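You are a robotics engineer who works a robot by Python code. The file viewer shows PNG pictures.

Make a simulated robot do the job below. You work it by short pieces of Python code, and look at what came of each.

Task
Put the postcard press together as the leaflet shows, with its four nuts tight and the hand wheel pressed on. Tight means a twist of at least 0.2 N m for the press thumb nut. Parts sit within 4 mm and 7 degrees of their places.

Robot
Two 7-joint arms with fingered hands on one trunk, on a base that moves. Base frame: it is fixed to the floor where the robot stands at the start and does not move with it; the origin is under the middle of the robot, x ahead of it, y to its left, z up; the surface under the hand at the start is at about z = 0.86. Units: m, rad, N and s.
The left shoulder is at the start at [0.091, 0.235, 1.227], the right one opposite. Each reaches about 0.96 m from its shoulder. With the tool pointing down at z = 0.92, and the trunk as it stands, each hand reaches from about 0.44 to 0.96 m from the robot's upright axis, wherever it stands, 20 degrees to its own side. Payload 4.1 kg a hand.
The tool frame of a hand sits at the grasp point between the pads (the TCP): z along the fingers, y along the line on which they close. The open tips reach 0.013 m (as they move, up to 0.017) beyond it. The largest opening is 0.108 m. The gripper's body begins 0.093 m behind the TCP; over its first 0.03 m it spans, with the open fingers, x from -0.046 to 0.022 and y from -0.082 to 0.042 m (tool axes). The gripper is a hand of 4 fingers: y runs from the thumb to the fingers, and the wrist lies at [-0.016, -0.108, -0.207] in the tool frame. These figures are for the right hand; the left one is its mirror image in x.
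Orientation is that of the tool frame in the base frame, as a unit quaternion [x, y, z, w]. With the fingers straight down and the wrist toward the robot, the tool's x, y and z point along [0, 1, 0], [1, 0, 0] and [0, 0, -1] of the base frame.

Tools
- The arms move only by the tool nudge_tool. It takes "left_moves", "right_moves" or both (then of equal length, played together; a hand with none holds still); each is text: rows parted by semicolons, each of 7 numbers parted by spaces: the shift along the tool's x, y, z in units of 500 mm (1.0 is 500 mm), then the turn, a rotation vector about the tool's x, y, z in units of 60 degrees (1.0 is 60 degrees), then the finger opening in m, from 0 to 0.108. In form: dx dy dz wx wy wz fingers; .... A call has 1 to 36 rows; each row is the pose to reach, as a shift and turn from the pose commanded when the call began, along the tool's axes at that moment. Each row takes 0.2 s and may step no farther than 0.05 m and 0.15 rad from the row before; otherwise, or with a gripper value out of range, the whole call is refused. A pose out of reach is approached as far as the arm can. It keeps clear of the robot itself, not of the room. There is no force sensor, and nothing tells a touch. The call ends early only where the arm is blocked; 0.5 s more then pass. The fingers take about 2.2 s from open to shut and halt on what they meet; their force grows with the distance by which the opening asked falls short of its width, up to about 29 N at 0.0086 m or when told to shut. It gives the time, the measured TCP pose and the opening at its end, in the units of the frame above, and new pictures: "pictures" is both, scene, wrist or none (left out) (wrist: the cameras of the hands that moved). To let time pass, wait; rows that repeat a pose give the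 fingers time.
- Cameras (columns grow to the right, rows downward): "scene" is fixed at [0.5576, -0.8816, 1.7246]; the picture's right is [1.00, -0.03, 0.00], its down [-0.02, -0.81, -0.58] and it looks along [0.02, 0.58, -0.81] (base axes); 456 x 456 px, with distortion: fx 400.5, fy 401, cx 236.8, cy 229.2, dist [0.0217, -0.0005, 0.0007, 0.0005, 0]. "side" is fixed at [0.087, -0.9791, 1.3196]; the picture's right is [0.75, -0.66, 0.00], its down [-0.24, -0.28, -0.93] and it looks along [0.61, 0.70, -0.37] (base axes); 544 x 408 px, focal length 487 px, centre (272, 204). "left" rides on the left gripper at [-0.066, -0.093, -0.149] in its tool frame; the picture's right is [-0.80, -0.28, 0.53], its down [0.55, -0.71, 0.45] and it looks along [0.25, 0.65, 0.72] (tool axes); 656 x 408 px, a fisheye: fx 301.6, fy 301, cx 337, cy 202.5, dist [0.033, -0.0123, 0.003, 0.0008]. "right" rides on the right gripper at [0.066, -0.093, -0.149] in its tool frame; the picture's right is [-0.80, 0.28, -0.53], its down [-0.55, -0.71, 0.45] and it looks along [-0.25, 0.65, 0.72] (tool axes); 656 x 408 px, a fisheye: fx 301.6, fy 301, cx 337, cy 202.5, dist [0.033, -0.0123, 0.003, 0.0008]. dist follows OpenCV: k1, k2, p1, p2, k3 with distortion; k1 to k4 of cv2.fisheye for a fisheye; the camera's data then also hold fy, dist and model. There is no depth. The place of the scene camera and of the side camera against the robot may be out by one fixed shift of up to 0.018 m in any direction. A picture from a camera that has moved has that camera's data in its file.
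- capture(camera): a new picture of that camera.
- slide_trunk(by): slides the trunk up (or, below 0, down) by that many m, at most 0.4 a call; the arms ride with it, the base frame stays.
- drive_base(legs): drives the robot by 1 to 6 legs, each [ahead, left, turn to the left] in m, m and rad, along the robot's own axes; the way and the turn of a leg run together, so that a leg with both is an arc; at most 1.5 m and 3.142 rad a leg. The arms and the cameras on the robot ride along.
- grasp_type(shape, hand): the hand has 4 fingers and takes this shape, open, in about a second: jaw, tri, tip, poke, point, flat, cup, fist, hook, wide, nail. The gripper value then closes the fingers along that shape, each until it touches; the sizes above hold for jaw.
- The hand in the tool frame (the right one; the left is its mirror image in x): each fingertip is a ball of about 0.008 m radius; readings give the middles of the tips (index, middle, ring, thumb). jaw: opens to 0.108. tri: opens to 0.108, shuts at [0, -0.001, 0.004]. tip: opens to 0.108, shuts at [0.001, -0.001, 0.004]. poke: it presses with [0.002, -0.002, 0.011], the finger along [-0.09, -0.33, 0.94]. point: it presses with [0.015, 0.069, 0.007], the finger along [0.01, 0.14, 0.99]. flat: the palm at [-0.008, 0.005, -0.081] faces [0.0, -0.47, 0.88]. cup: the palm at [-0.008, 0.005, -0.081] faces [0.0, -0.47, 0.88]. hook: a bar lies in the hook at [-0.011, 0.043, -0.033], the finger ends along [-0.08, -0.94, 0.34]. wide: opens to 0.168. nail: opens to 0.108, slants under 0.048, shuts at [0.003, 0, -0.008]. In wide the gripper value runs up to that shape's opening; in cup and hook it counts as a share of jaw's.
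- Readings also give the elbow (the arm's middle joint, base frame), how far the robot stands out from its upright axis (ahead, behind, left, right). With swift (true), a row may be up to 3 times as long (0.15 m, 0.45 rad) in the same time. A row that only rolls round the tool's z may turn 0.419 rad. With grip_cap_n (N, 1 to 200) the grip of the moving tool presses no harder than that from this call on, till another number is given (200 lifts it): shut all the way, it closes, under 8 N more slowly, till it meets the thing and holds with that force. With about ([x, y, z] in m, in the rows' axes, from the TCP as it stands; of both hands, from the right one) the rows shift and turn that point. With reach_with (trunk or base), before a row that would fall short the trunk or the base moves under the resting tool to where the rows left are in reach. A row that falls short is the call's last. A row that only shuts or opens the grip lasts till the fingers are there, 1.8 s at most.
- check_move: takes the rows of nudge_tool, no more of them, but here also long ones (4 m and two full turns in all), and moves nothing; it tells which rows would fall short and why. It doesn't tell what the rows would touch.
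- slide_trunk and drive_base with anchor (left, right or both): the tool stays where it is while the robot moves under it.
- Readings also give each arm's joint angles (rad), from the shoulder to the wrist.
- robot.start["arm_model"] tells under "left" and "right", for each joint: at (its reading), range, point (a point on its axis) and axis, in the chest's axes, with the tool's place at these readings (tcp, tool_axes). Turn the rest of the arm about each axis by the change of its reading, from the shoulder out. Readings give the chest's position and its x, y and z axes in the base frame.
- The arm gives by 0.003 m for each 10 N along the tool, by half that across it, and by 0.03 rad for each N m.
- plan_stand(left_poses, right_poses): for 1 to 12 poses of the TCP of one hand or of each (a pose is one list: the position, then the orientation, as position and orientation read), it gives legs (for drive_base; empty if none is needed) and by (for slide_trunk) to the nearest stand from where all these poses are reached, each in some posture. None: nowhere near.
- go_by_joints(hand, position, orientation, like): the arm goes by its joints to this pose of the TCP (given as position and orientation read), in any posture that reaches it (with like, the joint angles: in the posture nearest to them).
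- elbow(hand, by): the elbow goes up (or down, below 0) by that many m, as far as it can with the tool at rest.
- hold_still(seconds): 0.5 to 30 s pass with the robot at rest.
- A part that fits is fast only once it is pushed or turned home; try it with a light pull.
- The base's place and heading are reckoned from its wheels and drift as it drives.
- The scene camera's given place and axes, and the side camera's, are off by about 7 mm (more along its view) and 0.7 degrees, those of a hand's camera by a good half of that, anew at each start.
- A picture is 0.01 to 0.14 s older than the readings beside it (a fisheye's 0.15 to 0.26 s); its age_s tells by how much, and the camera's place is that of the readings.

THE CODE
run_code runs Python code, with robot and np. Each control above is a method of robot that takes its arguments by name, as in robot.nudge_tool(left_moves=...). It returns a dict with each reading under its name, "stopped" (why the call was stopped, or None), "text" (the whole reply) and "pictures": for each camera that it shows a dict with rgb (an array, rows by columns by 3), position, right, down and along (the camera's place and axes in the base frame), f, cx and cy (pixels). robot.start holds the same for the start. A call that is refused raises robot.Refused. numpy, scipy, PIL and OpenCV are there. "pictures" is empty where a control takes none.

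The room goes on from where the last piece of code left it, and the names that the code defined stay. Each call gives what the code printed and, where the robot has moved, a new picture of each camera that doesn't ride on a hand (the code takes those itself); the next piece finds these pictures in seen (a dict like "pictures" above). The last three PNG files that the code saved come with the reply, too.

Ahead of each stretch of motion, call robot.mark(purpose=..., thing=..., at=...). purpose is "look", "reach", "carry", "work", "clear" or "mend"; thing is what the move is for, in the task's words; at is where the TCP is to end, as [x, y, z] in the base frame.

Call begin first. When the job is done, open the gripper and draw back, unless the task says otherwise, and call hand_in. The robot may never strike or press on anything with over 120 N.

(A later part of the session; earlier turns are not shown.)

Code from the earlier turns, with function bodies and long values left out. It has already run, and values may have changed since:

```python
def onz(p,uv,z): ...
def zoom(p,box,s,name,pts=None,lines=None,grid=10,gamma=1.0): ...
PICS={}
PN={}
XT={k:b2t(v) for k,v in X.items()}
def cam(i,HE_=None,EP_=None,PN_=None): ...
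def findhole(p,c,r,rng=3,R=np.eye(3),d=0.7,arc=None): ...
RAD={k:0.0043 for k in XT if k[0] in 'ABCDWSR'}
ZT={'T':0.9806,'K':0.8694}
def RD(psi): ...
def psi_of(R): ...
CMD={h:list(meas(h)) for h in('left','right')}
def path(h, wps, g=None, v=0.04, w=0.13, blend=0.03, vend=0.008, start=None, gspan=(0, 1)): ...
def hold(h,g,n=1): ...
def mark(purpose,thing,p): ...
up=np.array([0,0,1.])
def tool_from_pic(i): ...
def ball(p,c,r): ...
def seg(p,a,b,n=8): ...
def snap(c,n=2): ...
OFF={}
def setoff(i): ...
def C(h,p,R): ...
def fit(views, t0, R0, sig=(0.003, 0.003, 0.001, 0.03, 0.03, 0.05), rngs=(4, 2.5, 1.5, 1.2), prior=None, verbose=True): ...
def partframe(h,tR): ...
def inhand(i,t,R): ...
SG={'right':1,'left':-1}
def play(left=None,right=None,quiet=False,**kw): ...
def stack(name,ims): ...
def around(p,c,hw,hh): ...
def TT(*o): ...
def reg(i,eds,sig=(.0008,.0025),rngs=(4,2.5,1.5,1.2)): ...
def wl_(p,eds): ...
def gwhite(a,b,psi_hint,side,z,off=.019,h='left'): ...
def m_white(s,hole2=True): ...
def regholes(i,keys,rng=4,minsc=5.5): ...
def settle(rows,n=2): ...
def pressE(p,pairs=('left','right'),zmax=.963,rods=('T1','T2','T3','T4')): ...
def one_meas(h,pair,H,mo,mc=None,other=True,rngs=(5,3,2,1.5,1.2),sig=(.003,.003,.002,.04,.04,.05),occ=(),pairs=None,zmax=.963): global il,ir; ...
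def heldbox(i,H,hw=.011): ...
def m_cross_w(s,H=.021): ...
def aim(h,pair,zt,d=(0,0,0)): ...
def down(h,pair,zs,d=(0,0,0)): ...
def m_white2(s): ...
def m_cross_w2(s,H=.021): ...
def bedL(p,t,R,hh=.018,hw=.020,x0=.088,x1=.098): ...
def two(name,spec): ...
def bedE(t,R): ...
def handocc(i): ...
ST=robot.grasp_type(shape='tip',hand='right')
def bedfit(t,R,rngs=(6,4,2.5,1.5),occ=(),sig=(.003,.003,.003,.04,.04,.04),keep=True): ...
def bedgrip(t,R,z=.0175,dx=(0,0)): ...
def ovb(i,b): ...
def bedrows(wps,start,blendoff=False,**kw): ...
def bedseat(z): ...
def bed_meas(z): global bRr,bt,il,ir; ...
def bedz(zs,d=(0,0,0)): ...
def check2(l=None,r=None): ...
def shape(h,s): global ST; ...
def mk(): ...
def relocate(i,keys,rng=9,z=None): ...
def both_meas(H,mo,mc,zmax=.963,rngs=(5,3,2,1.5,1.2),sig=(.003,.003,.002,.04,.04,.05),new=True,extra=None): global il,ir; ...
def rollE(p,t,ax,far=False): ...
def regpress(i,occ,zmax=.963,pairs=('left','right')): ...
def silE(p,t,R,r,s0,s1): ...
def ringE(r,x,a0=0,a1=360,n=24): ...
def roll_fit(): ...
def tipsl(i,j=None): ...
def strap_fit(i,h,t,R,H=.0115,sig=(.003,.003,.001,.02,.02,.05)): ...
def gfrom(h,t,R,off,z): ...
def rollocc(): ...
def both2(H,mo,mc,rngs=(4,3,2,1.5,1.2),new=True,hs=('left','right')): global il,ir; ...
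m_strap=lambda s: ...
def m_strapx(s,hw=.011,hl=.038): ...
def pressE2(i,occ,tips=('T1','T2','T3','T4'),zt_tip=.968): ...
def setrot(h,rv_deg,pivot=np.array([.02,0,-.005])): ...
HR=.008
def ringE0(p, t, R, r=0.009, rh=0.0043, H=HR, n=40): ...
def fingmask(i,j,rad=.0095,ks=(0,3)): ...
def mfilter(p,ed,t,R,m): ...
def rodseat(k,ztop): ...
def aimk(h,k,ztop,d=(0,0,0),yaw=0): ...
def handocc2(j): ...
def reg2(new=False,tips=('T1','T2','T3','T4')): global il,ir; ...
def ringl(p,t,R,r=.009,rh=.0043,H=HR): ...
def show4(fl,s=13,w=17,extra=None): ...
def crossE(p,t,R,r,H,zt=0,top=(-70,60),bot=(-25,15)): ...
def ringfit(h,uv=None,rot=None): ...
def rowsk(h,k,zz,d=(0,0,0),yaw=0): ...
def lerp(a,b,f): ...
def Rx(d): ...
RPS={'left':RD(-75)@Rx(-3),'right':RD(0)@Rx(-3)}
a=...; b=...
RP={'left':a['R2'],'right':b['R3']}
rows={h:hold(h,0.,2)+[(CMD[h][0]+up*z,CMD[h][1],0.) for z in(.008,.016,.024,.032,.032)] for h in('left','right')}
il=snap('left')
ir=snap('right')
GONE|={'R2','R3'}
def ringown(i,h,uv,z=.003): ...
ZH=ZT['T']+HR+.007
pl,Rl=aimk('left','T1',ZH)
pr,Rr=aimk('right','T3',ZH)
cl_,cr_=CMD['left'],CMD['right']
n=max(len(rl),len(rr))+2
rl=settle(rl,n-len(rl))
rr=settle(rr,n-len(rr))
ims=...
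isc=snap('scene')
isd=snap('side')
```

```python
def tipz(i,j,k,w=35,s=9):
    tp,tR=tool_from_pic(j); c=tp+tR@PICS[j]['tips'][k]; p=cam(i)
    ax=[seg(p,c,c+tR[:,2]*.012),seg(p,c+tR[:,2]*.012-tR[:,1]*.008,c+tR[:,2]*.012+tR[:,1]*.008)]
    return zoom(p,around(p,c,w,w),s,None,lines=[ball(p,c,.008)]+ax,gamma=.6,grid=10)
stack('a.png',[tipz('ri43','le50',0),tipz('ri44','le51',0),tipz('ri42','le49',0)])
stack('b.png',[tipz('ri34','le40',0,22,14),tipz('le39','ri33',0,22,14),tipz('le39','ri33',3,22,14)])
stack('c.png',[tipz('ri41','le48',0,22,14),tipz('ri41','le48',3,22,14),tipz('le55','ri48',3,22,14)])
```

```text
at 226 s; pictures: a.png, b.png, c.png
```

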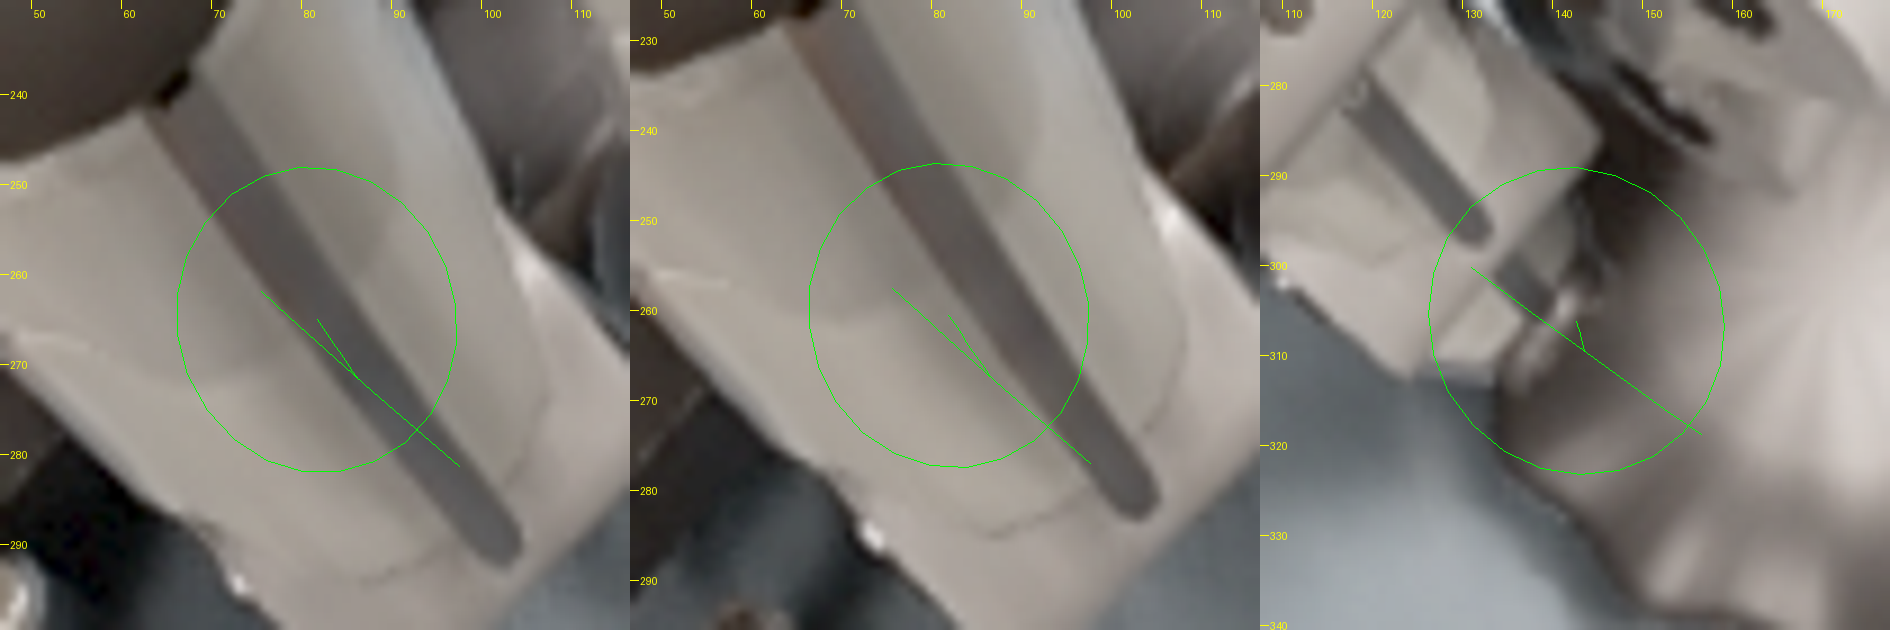

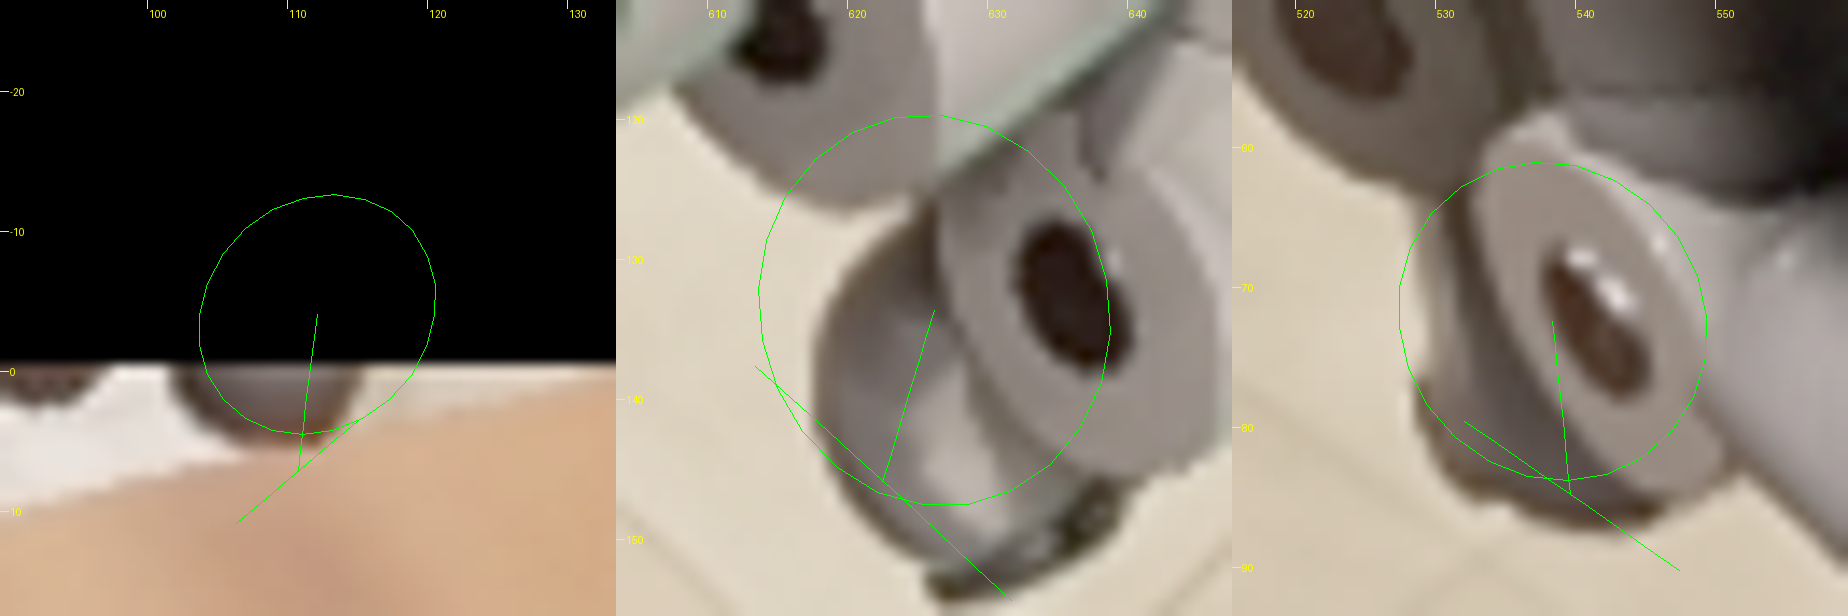

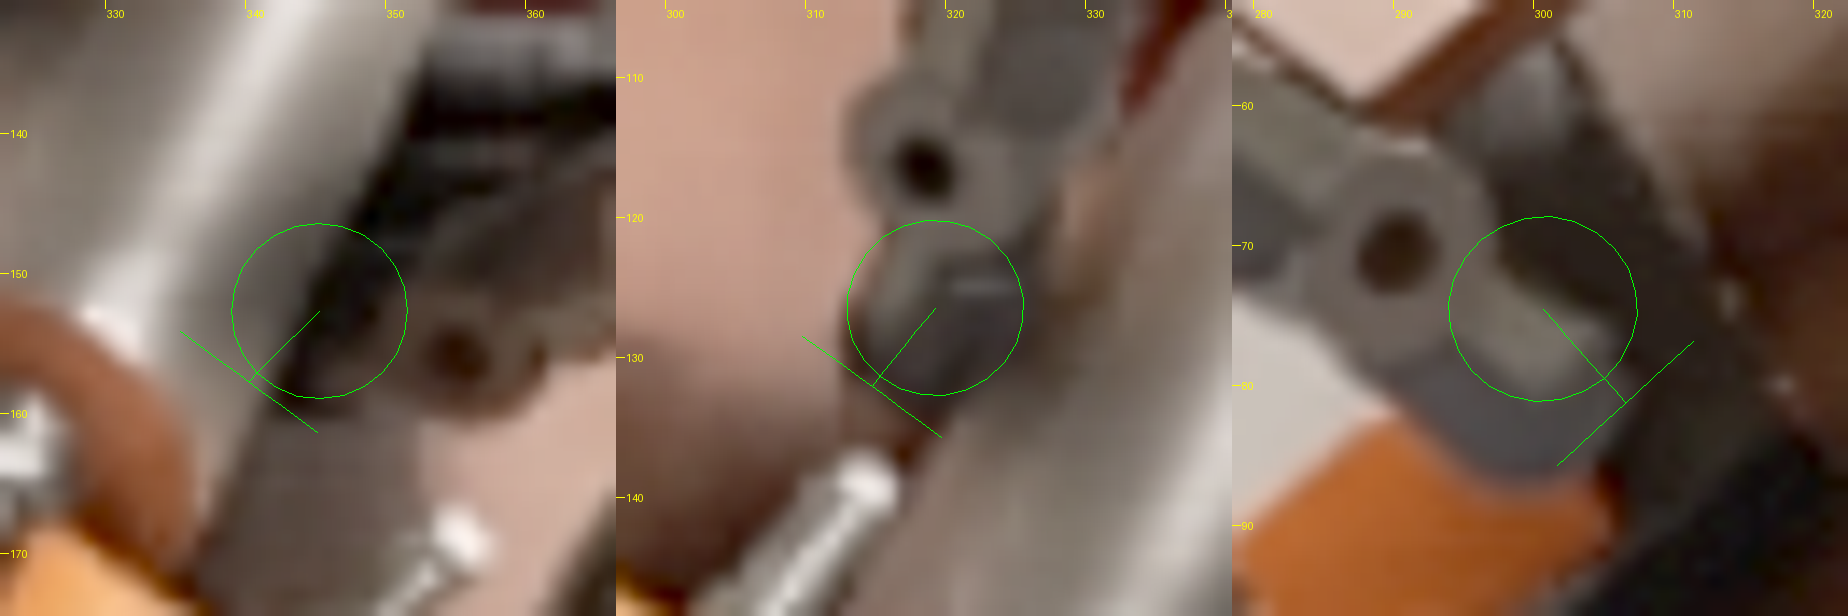

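```python
print(onz(cam(isc),np.array([182.3,370]),.868),onz(cam(isd),np.array([310,372]),.868),onz(cam(il),np.array([354.3,122.3]),.868))
stack('a.png',[zoom(cam(isc),(240,195,285,240),12,None,grid=10,gamma=.7),zoom(cam(ir),(350,125,395,170),12,None,grid=10,gamma=.7),zoom(cam(isd),(215,205,260,250),12,None,grid=10,gamma=.7)])
```

```text
[[-0.073  -0.2123  0.868 ]] [[-0.0757 -0.2153  0.868 ]] [[-0.0749 -0.205   0.868 ]]
at 226 s; pictures: a.png
```

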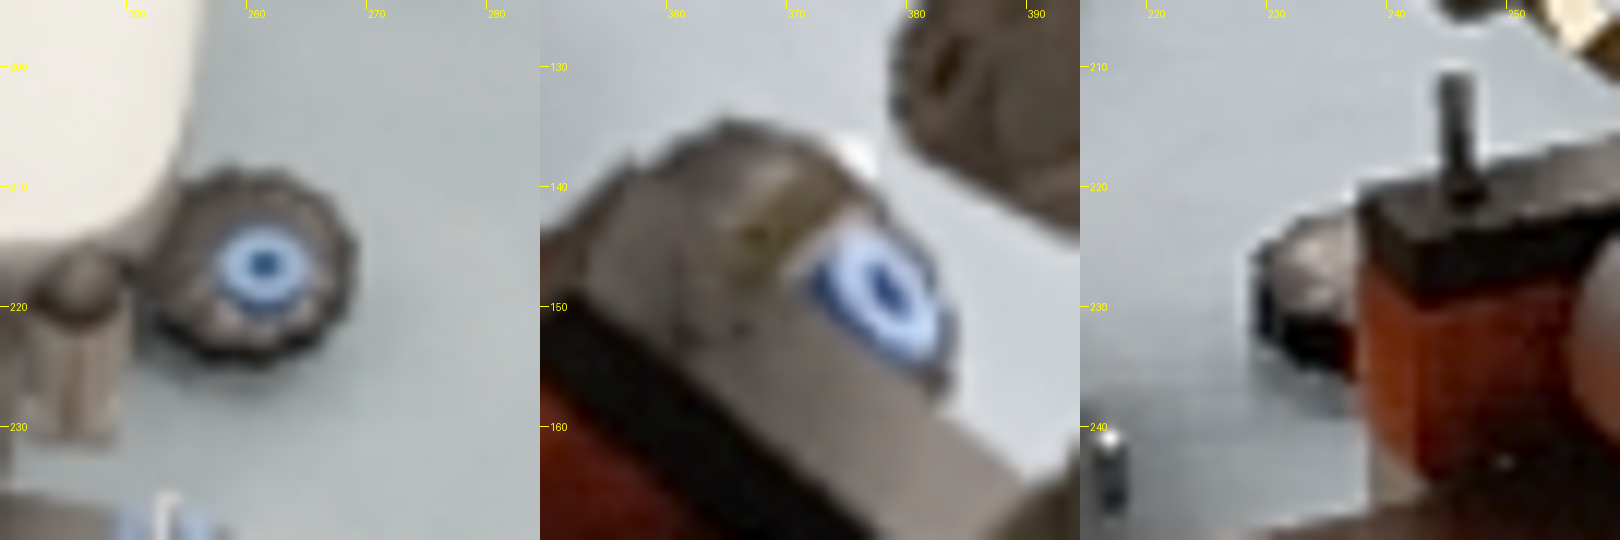

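```python
xB=TT((isc,(261.5,216.5)),(ir,(378,148.3))); xA=np.array([-.0745,-.209,.8677])
print(onz(cam(isc),np.array([261.5,216.5]),.893),onz(cam(ir),np.array([378,148.3]),.893))
XT['RA']=xA; XT['RB']=np.array([xB[0],xB[1],.893]); RAD['RA']=RAD['RB']=.0043
p0=CMD['left'][0]; p1=CMD['right'][0]
rl=path('left',[(p0+[0,.01,.018],None),(np.r_[xB[:2],1.0]+[-.005,-.03,0],RD(-90)),(np.r_[xB[:2],.945],RD(-90))],g=.04,v=.035,blend=.02)
rr=path('right',[(p1+[0,-.01,.018],None),(np.r_[xA[:2],.99]+[0.005,0,0],RD(90)),(np.r_[xA[:2],.92],RD(90))],g=.04,v=.035,blend=.02)
if check2(rl,rr):
    mark('mend','blue rings',np.r_[xB[:2],.9]); play(left=rl,right=rr,grip_cap_n=200)
    shape('left','tri'); shape('right','tri')
    il=snap('left'); ir=snap('right'); isc=snap('scene'); isd=snap('side')
    stack('a.png',[zoom(cam(i),(0,0,656,408),1.4,None,grid=50) for i in (il,ir)])
```

```text
[0.0261 0.2125 0.8879] [np.float64(0.03), np.float64(0.06)]
[[0.0265 0.2084 0.893 ]] [[0.0233 0.2045 0.893 ]]
every row is in reach
left p [0.0266 0.2119 0.9454] psi -90.3 zax [-0.0018 -0.0022 -1.    ] err mm [ 0.5 -0.6  0.4] deg [-0.13  0.1  -0.25] w 0.0384 q [ 1.62  0.67 -2.18  1.6  -0.16  0.3   1.57] stop None
right p [-0.0745 -0.2094  0.9192] psi 89.9 zax [-0.0027  0.0057 -1.    ] err mm [ 0.  -0.4 -0.8] deg [ 0.33  0.15 -0.14] w 0.0372 q [ 1.06  1.52 -1.54  1.81  2.35 -0.83 -1.56] stop None
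at 230 s; pictures: scene, side, a.png
```

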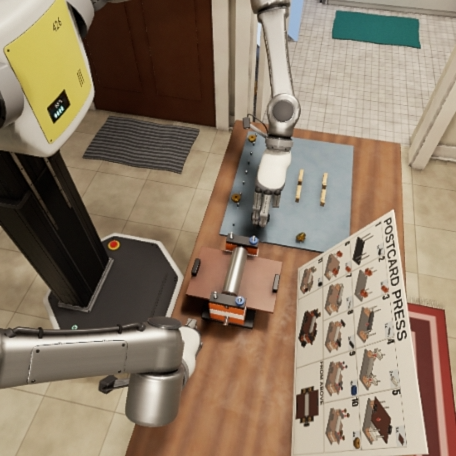

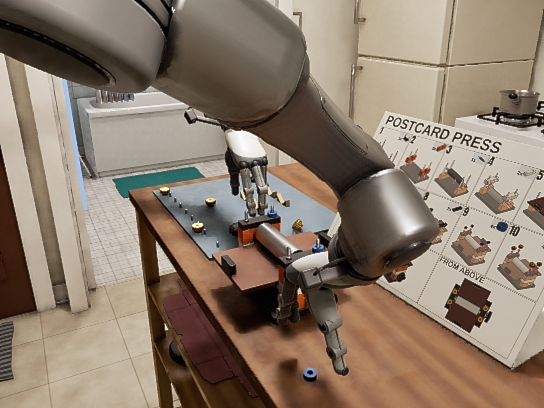

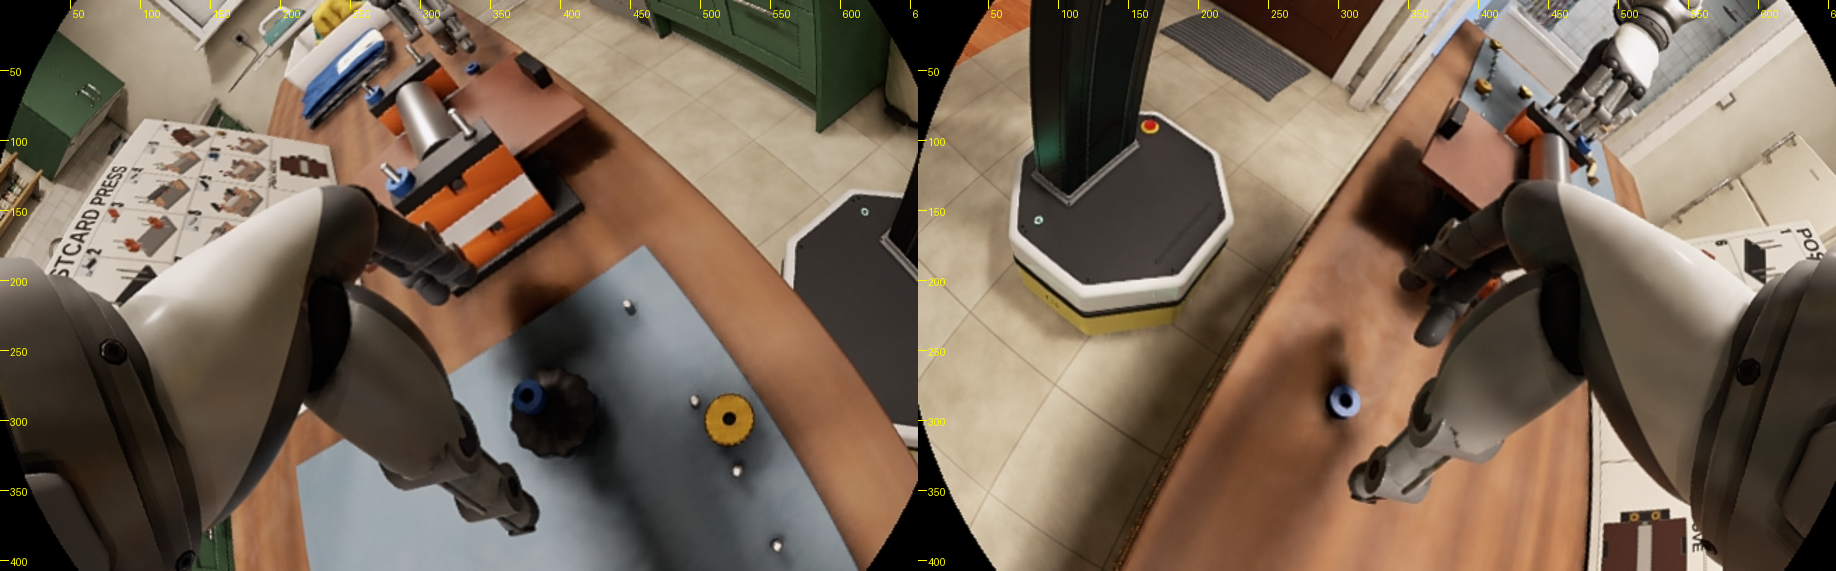

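```python
PN.pop(il,None); eds=pressE2(il,[],tips=('T1','T3')); reg(il,eds); p=cam(il); print(findhole(p,XT['N3'],RAD['N3'],4))
uvB,sc,_=findhole(p,np.ravel(onz(p,np.array([377,282.5]),.888)),.0043,3); print(uvB,sc)
xB=TT((il,uvB),('ri57',(378,148.3))); xB2=TT((il,uvB),('sc'+str(int(isc[2:])-1),(261.5,216.5)))
setoff(il)
b=relocate(ir,['RA'],rng=9); setoff(ir)
stack('a.png',[zoom(p,(350,250,440,340),10,None,lines=ringl(p,xB,np.eye(3),.0088),gamma=.45,grid=10),zoom(cam(ir),(275,255,335,315),14,None,lines=ringl(cam(ir),b['RA'],np.eye(3),.0088),gamma=.7,grid=10)])
```

```text
reg le65 [ 1.02  0.77  0.66 -1.17  2.35  0.86] [0.2, 0.2, -0.2, -0.3, 0.0, 0.2, 0.5, 0.45, 0.5, 0.3, -0.5, -0.65, -0.5, -0.05, -0.8, 0.15, 0.25, -0.05, -0.75, -0.6, 0.1, -0.1, -0.25, 0.5, 0.35, 0.2, 0.2, 0.4, -0.8, 0.95]
(array([520.6381, 299.1494]), np.float32(11.419401), array([ 0.2, -0.4]))
[375.9 282.2] 9.010215
[0.026  0.2091 0.8904] [np.float64(1.47), np.float64(0.67)]
[0.0266 0.2094 0.8918] [np.float64(0.17), np.float64(0.06)]
le65 true [0.0253 0.2134 0.9448] cmd-true mm [ 0.8 -0.9  0.2] deg(tool) [-0.13  0.23 -0.18]
RA [-0.0735 -0.2136  0.8677] d mm [ 1.  -4.6  0. ] sc 15.2
ri58 true [-0.0742 -0.2112  0.9194] cmd-true mm [-0.3  2.2  0.6] deg(tool) [ 0.2  -0.24 -0.26]
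at 230 s; pictures: a.png
```

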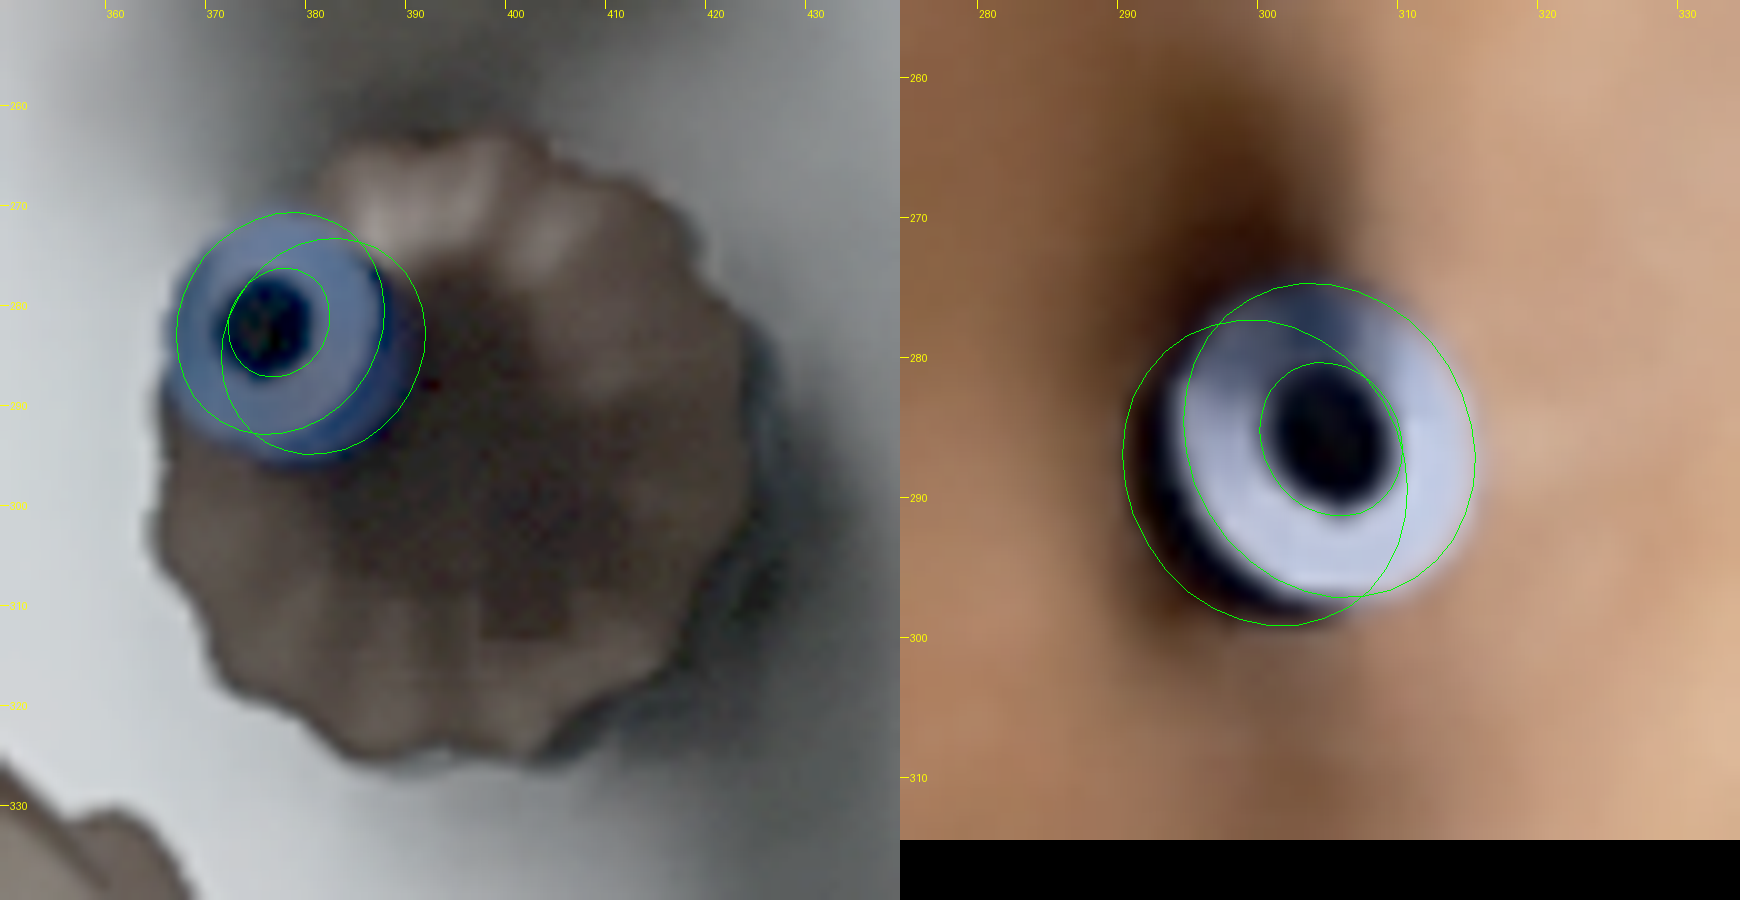

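```python
RP={'left':np.array([.0264,.2093,.891]),'right':b['RA']}; RPS={'left':RD(-90),'right':RD(90)}
rows={}
for h,zt in(('left',.8983),('right',.8748)):
    R=RPS[h]; p=np.r_[RP[h][:2],zt]-R[:,1]*.0025; cp,cR=C(h,p,R); p0=CMD[h][0]
    fz=[.05,.13,.25,.4,.56,.72,.86,.95,1,1]; gs=[.098,.088,.078,.068,.058,.048,.038,.028,.028,.028]
    rows[h]=[(np.r_[p0[:2]+(cp-p0)[:2]*min(1,f*2.2),p0[2]+(cp[2]-p0[2])*f],cR,g) for f,g in zip(fz,gs)]
play(left=rows['left'],right=rows['right'],grip_cap_n=5)
rows={h:hold(h,0.,3)+[(CMD[h][0]+up*z,CMD[h][1],0.) for z in(.003,.008,.012,.012,.012)] for h in('left','right')}
play(left=rows['left'],right=rows['right'])
il=snap('left'); ir=snap('right'); print(PICS[il]['tips'][[0,1,3]],PICS[ir]['tips'][[0,1,3]])
ims=[]
for i,h in((il,'left'),(ir,'right')):
    tp,tR=tool_from_pic(i); ims.append(zoom(cam(i),around(cam(i),tp,45,50),10,None,gamma=.5,grid=10))
stack('a.png',ims)
```

```text
left p [0.028  0.2096 0.9006] psi -90.3 zax [-0.0018 -0.0022 -1.    ] err mm [ 0.8 -1.3  2.1] deg [-0.    0.33 -0.43] w 0.0307 q [ 1.53  0.62 -2.17  1.52 -0.16  0.28  1.52] stop None
right p [-0.0738 -0.2138  0.8753] psi 90.4 zax [-0.0015 -0.0042 -1.    ] err mm [-0.   0.1 -0.1] deg [-0.04  0.32  0.19] w 0.0293 q [ 0.99  1.44 -1.53  1.73  2.34 -0.8  -1.61] stop None
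left p [0.0269 0.21   0.9119] psi -90.3 zax [-0.0018 -0.0022 -1.    ] err mm [-0.4 -0.9  1.4] deg [-0.    0.33 -0.43] w 0.0 q [ 1.56  0.63 -2.17  1.54 -0.16  0.28  1.53] stop None
right p [-0.0731 -0.2143  0.8868] psi 90.4 zax [-0.0015 -0.0042 -1.    ] err mm [ 0.7 -0.4 -0.6] deg [-0.04  0.32  0.19] w 0.0 q [ 1.    1.46 -1.52  1.74  2.34 -0.82 -1.6 ] stop None
[[-0.0094  0.0048  0.0051]
 [ 0.0099  0.005   0.0037]
 [-0.0014 -0.008   0.0028]] [[ 0.0106  0.0041  0.0051]
 [-0.0085  0.0031  0.0043]
 [ 0.0008 -0.0063  0.003 ]]
at 236 s; pictures: scene, side, a.png
```

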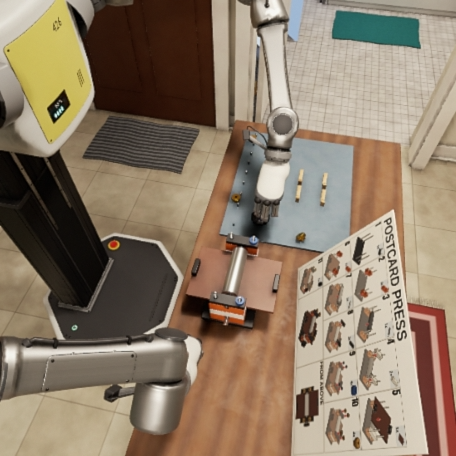

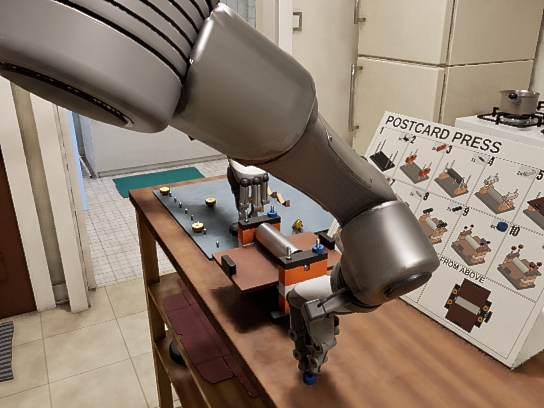

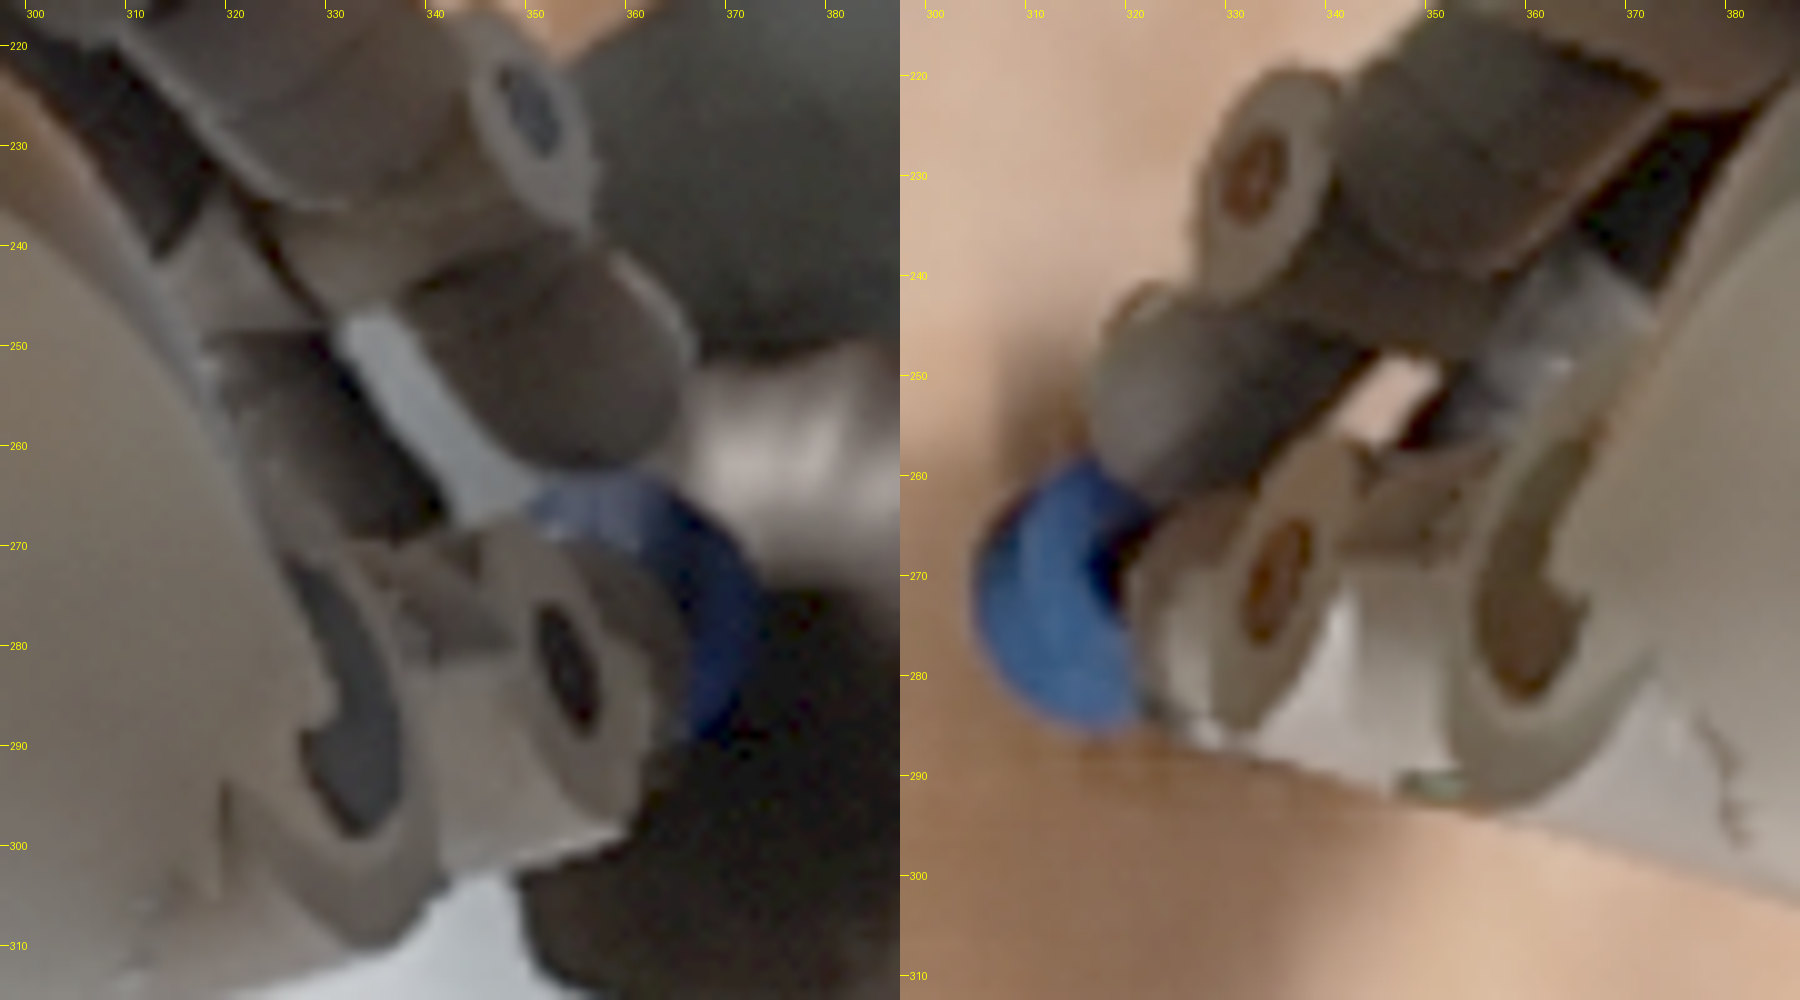

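```python
i,j='ri56','le63'; PN.pop(i,None); PN.pop(j,None)
tp,tR=tool_from_pic(i); p=cam(i); q=cam(j)
ims=[]
for z in(-.003,-.007):
    t=np.ravel(onz(p,np.array([347.5,259.]),tp[2]-z)); print((tR.T@(t-tp)*1000).round(1))
    ims.append(zoom(q,(282,42,352,97),13,None,lines=ringl(q,t,np.eye(3),.0088)+tipsl(j,i) if z<-.005 else None,gamma=.6,grid=10))
stack('a.png',ims)
ims=[]
for k,kk in(('le62','ri55'),('ri55','le62')):
    tp,tR=tool_from_pic(kk); ims.append(zoom(cam(k),around(cam(k),tp,36,28),12.5,None,gamma=.6,grid=10))
stack('b.png',ims)
```

```text
[-0.9  2.5 -2.9]
[ 1.1 -0.3 -7. ]
at 236 s; pictures: a.png, b.png
```

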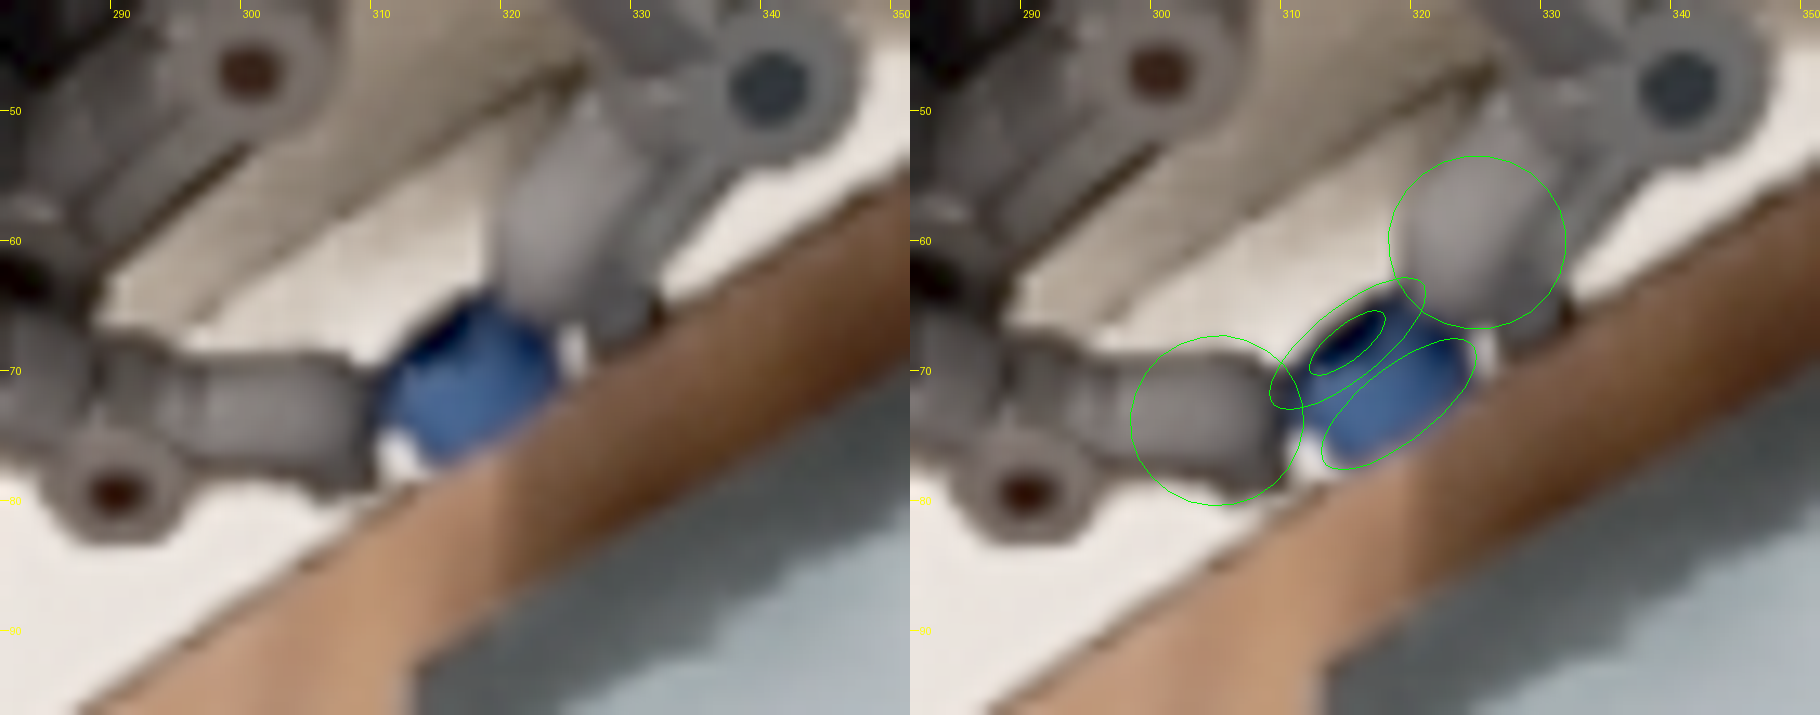

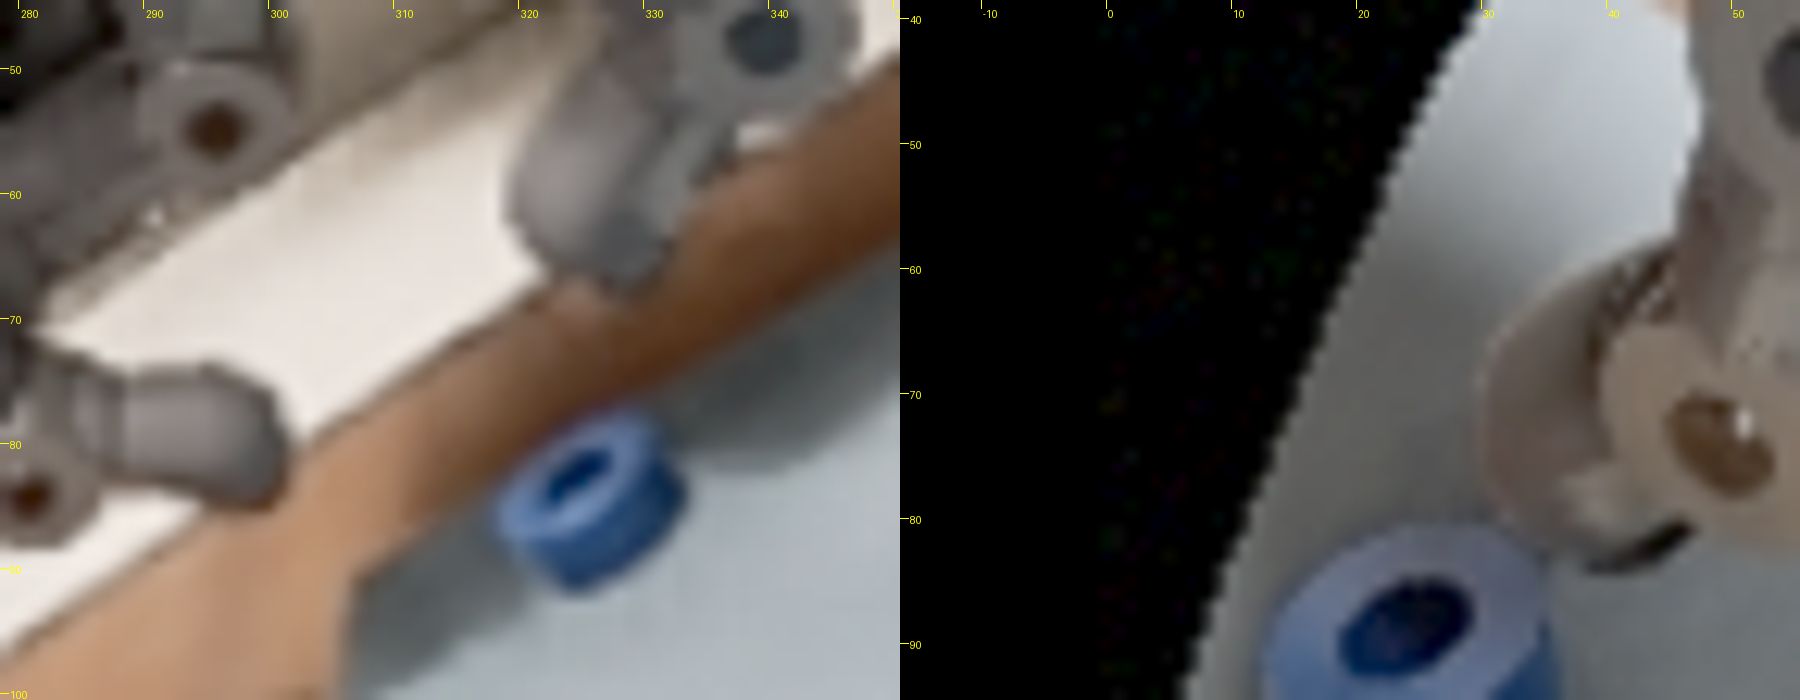

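```python
RPS={'left':RD(-90)@Rx(-5),'right':RD(90)@Rx(-5)}
rows={}
for h in('left','right'):
    p0,R0=CMD[h]; e=(p0+up*.004,RPS[h]@OFF[h][1],.03); rows[h]=[(*lerp((p0,R0,0),e,f)[:2],g) for f,g in((.4,.012),(.8,.022),(1,.03),(1,.03),(1,.03))]
play(left=rows['left'],right=rows['right'])
il=snap('left'); ir=snap('right')
eds=pressE2(il,[],tips=('T1','T3')); reg(il,eds)
XT['RB']=np.array([.0264,.2093,.891]); p=cam(il); uv,sc,_=findhole(p,XT['RB'],.0043,7); xB=np.ravel(onz(p,uv,.891)); print(xB,sc); setoff(il)
b=relocate(ir,['RA'],rng=9); setoff(ir)
stack('a.png',[zoom(cam(i),around(cam(i),x,50,55),9,None,lines=ringl(cam(i),x,np.eye(3),.0088),gamma=.55,grid=10) for i,x in((il,xB),(ir,b['RA']))])
```

```text
left p [0.0274 0.2109 0.9151] psi -90.0 zax [ 0.0005 -0.0905 -0.9959] err mm [ 0.1 -0.   0.6] deg [-0.07  0.18 -0.24] w 0.0299 q [ 1.47  0.69 -2.07  1.56 -0.17  0.3   1.46] stop None
right p [-0.0724 -0.2137  0.892 ] psi 90.4 zax [ 0.0058  0.0852 -0.9963] err mm [1.4 0.2 0.6] deg [ 0.09 -0.11  0.18] w 0.0292 q [ 0.97  1.46 -1.49  1.67  2.48 -0.88 -1.74] stop None
reg le67 [-0.45  0.48 -0.38 -1.48  0.93  0.76] [0.4, 0.1, -0.3, -0.4, 0.4, 0.1, 0.1, 0.6, 0.35, 0.1, 0.2, -0.6, -0.85, -0.15, 0.1, -1.1, -0.05, 0.2, -0.15, -0.65, -0.6, -0.6, -0.3, 0.4, 0.1, 0.4, 0.1, 0.4, -0.6, 0.7]
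[0.0275 0.2113 0.891 ] 6.751548
le67 true [0.0258 0.2116 0.9143] cmd-true mm [ 1.4 -0.7  0.2] deg(tool) [-0.03  0.17 -0.36]
RA [-0.0779 -0.2172  0.8677] d mm [-3.4 -8.2  0. ] sc 13.1
ri60 true [-0.0737 -0.2155  0.8909] cmd-true mm [-0.1  1.6  0.5] deg(tool) [ 0.18  0.02 -0.  ]
at 237 s; pictures: scene, side, a.png
```

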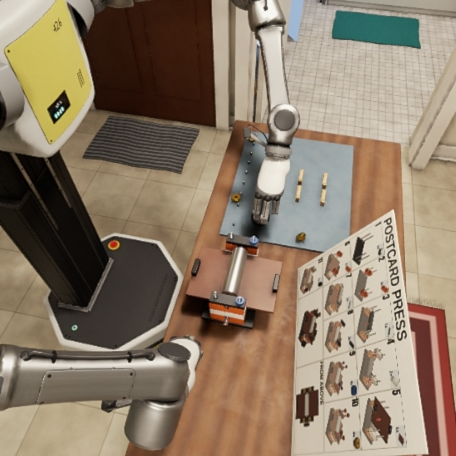

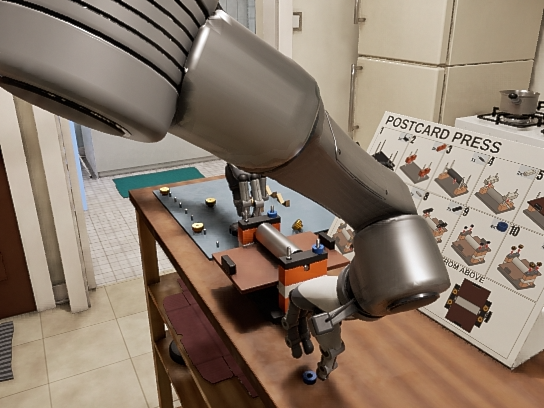

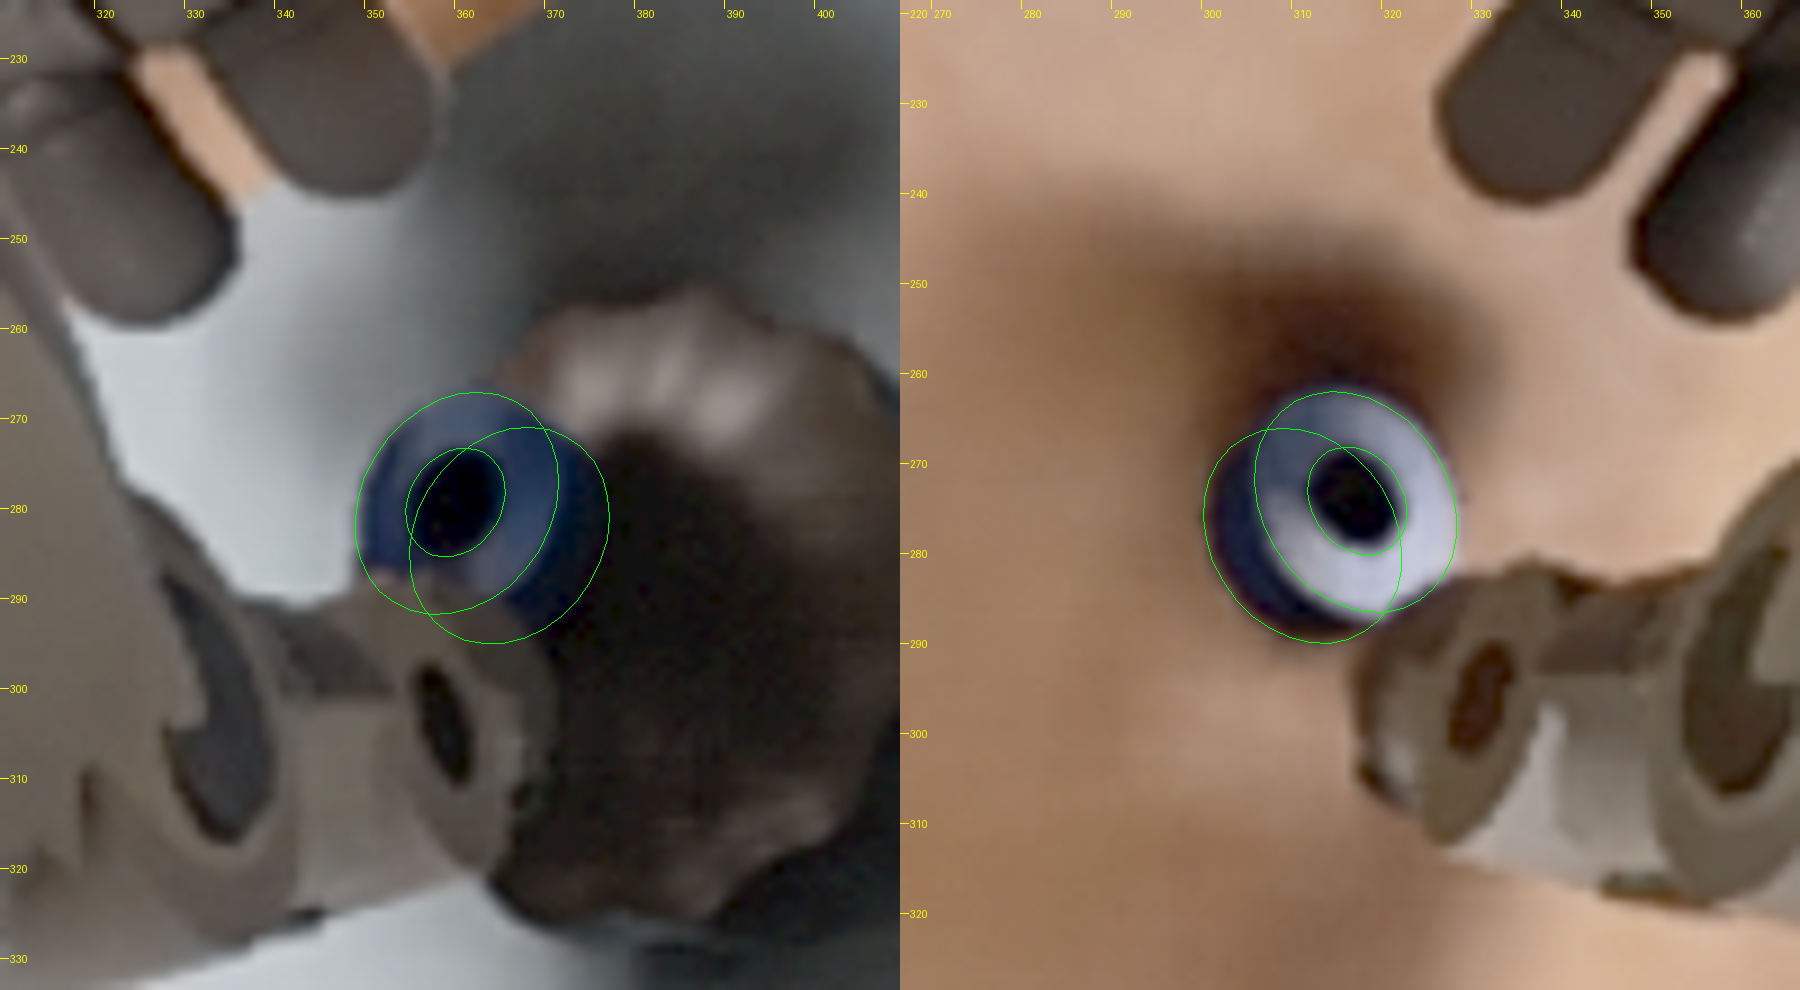

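```python
RP={'left':xB,'right':b['RA']}; rows={}
for h,zt in(('left',.8945),('right',.8712)):
    R=RPS[h]; p=RP[h]-R@np.array([0,.0022,.008]); p[2]=zt; cp,cR=C(h,p,R)
    rows[h]=[(cp+up*z,cR,.03) for z in(.014,.007,.002,0,0)]
play(left=rows['left'],right=rows['right'],grip_cap_n=4)
print(np.round(ST['left_fingertips'],4)[[0,1,3]].tolist(),np.round(ST['right_fingertips'],4)[[0,1,3]].tolist())
```

```text
left p [0.0307 0.213  0.8991] psi -89.8 zax [ 0.0022 -0.0862 -0.9963] err mm [ 1.8 -0.6  4.4] deg [ 0.08  0.03 -0.16] w 0.0309 q [ 1.44  0.67 -2.07  1.51 -0.16  0.3   1.44] stop None
right p [-0.0773 -0.2182  0.8756] psi 90.1 zax [ 0.0004  0.0826 -0.9966] err mm [0.7 0.3 3.9] deg [-0.08 -0.05  0.07] w 0.0302 q [ 0.94  1.44 -1.49  1.64  2.48 -0.87 -1.76] stop None
[[-0.0095, 0.0234, 0.0037], [0.0102, 0.0214, 0.0051], [0.0008, -0.024, 0.0027]] [[0.0094, 0.022, 0.0038], [-0.0095, 0.0228, 0.0038], [-0.0011, -0.0226, 0.0032]]
at 238 s; pictures: scene, side
```

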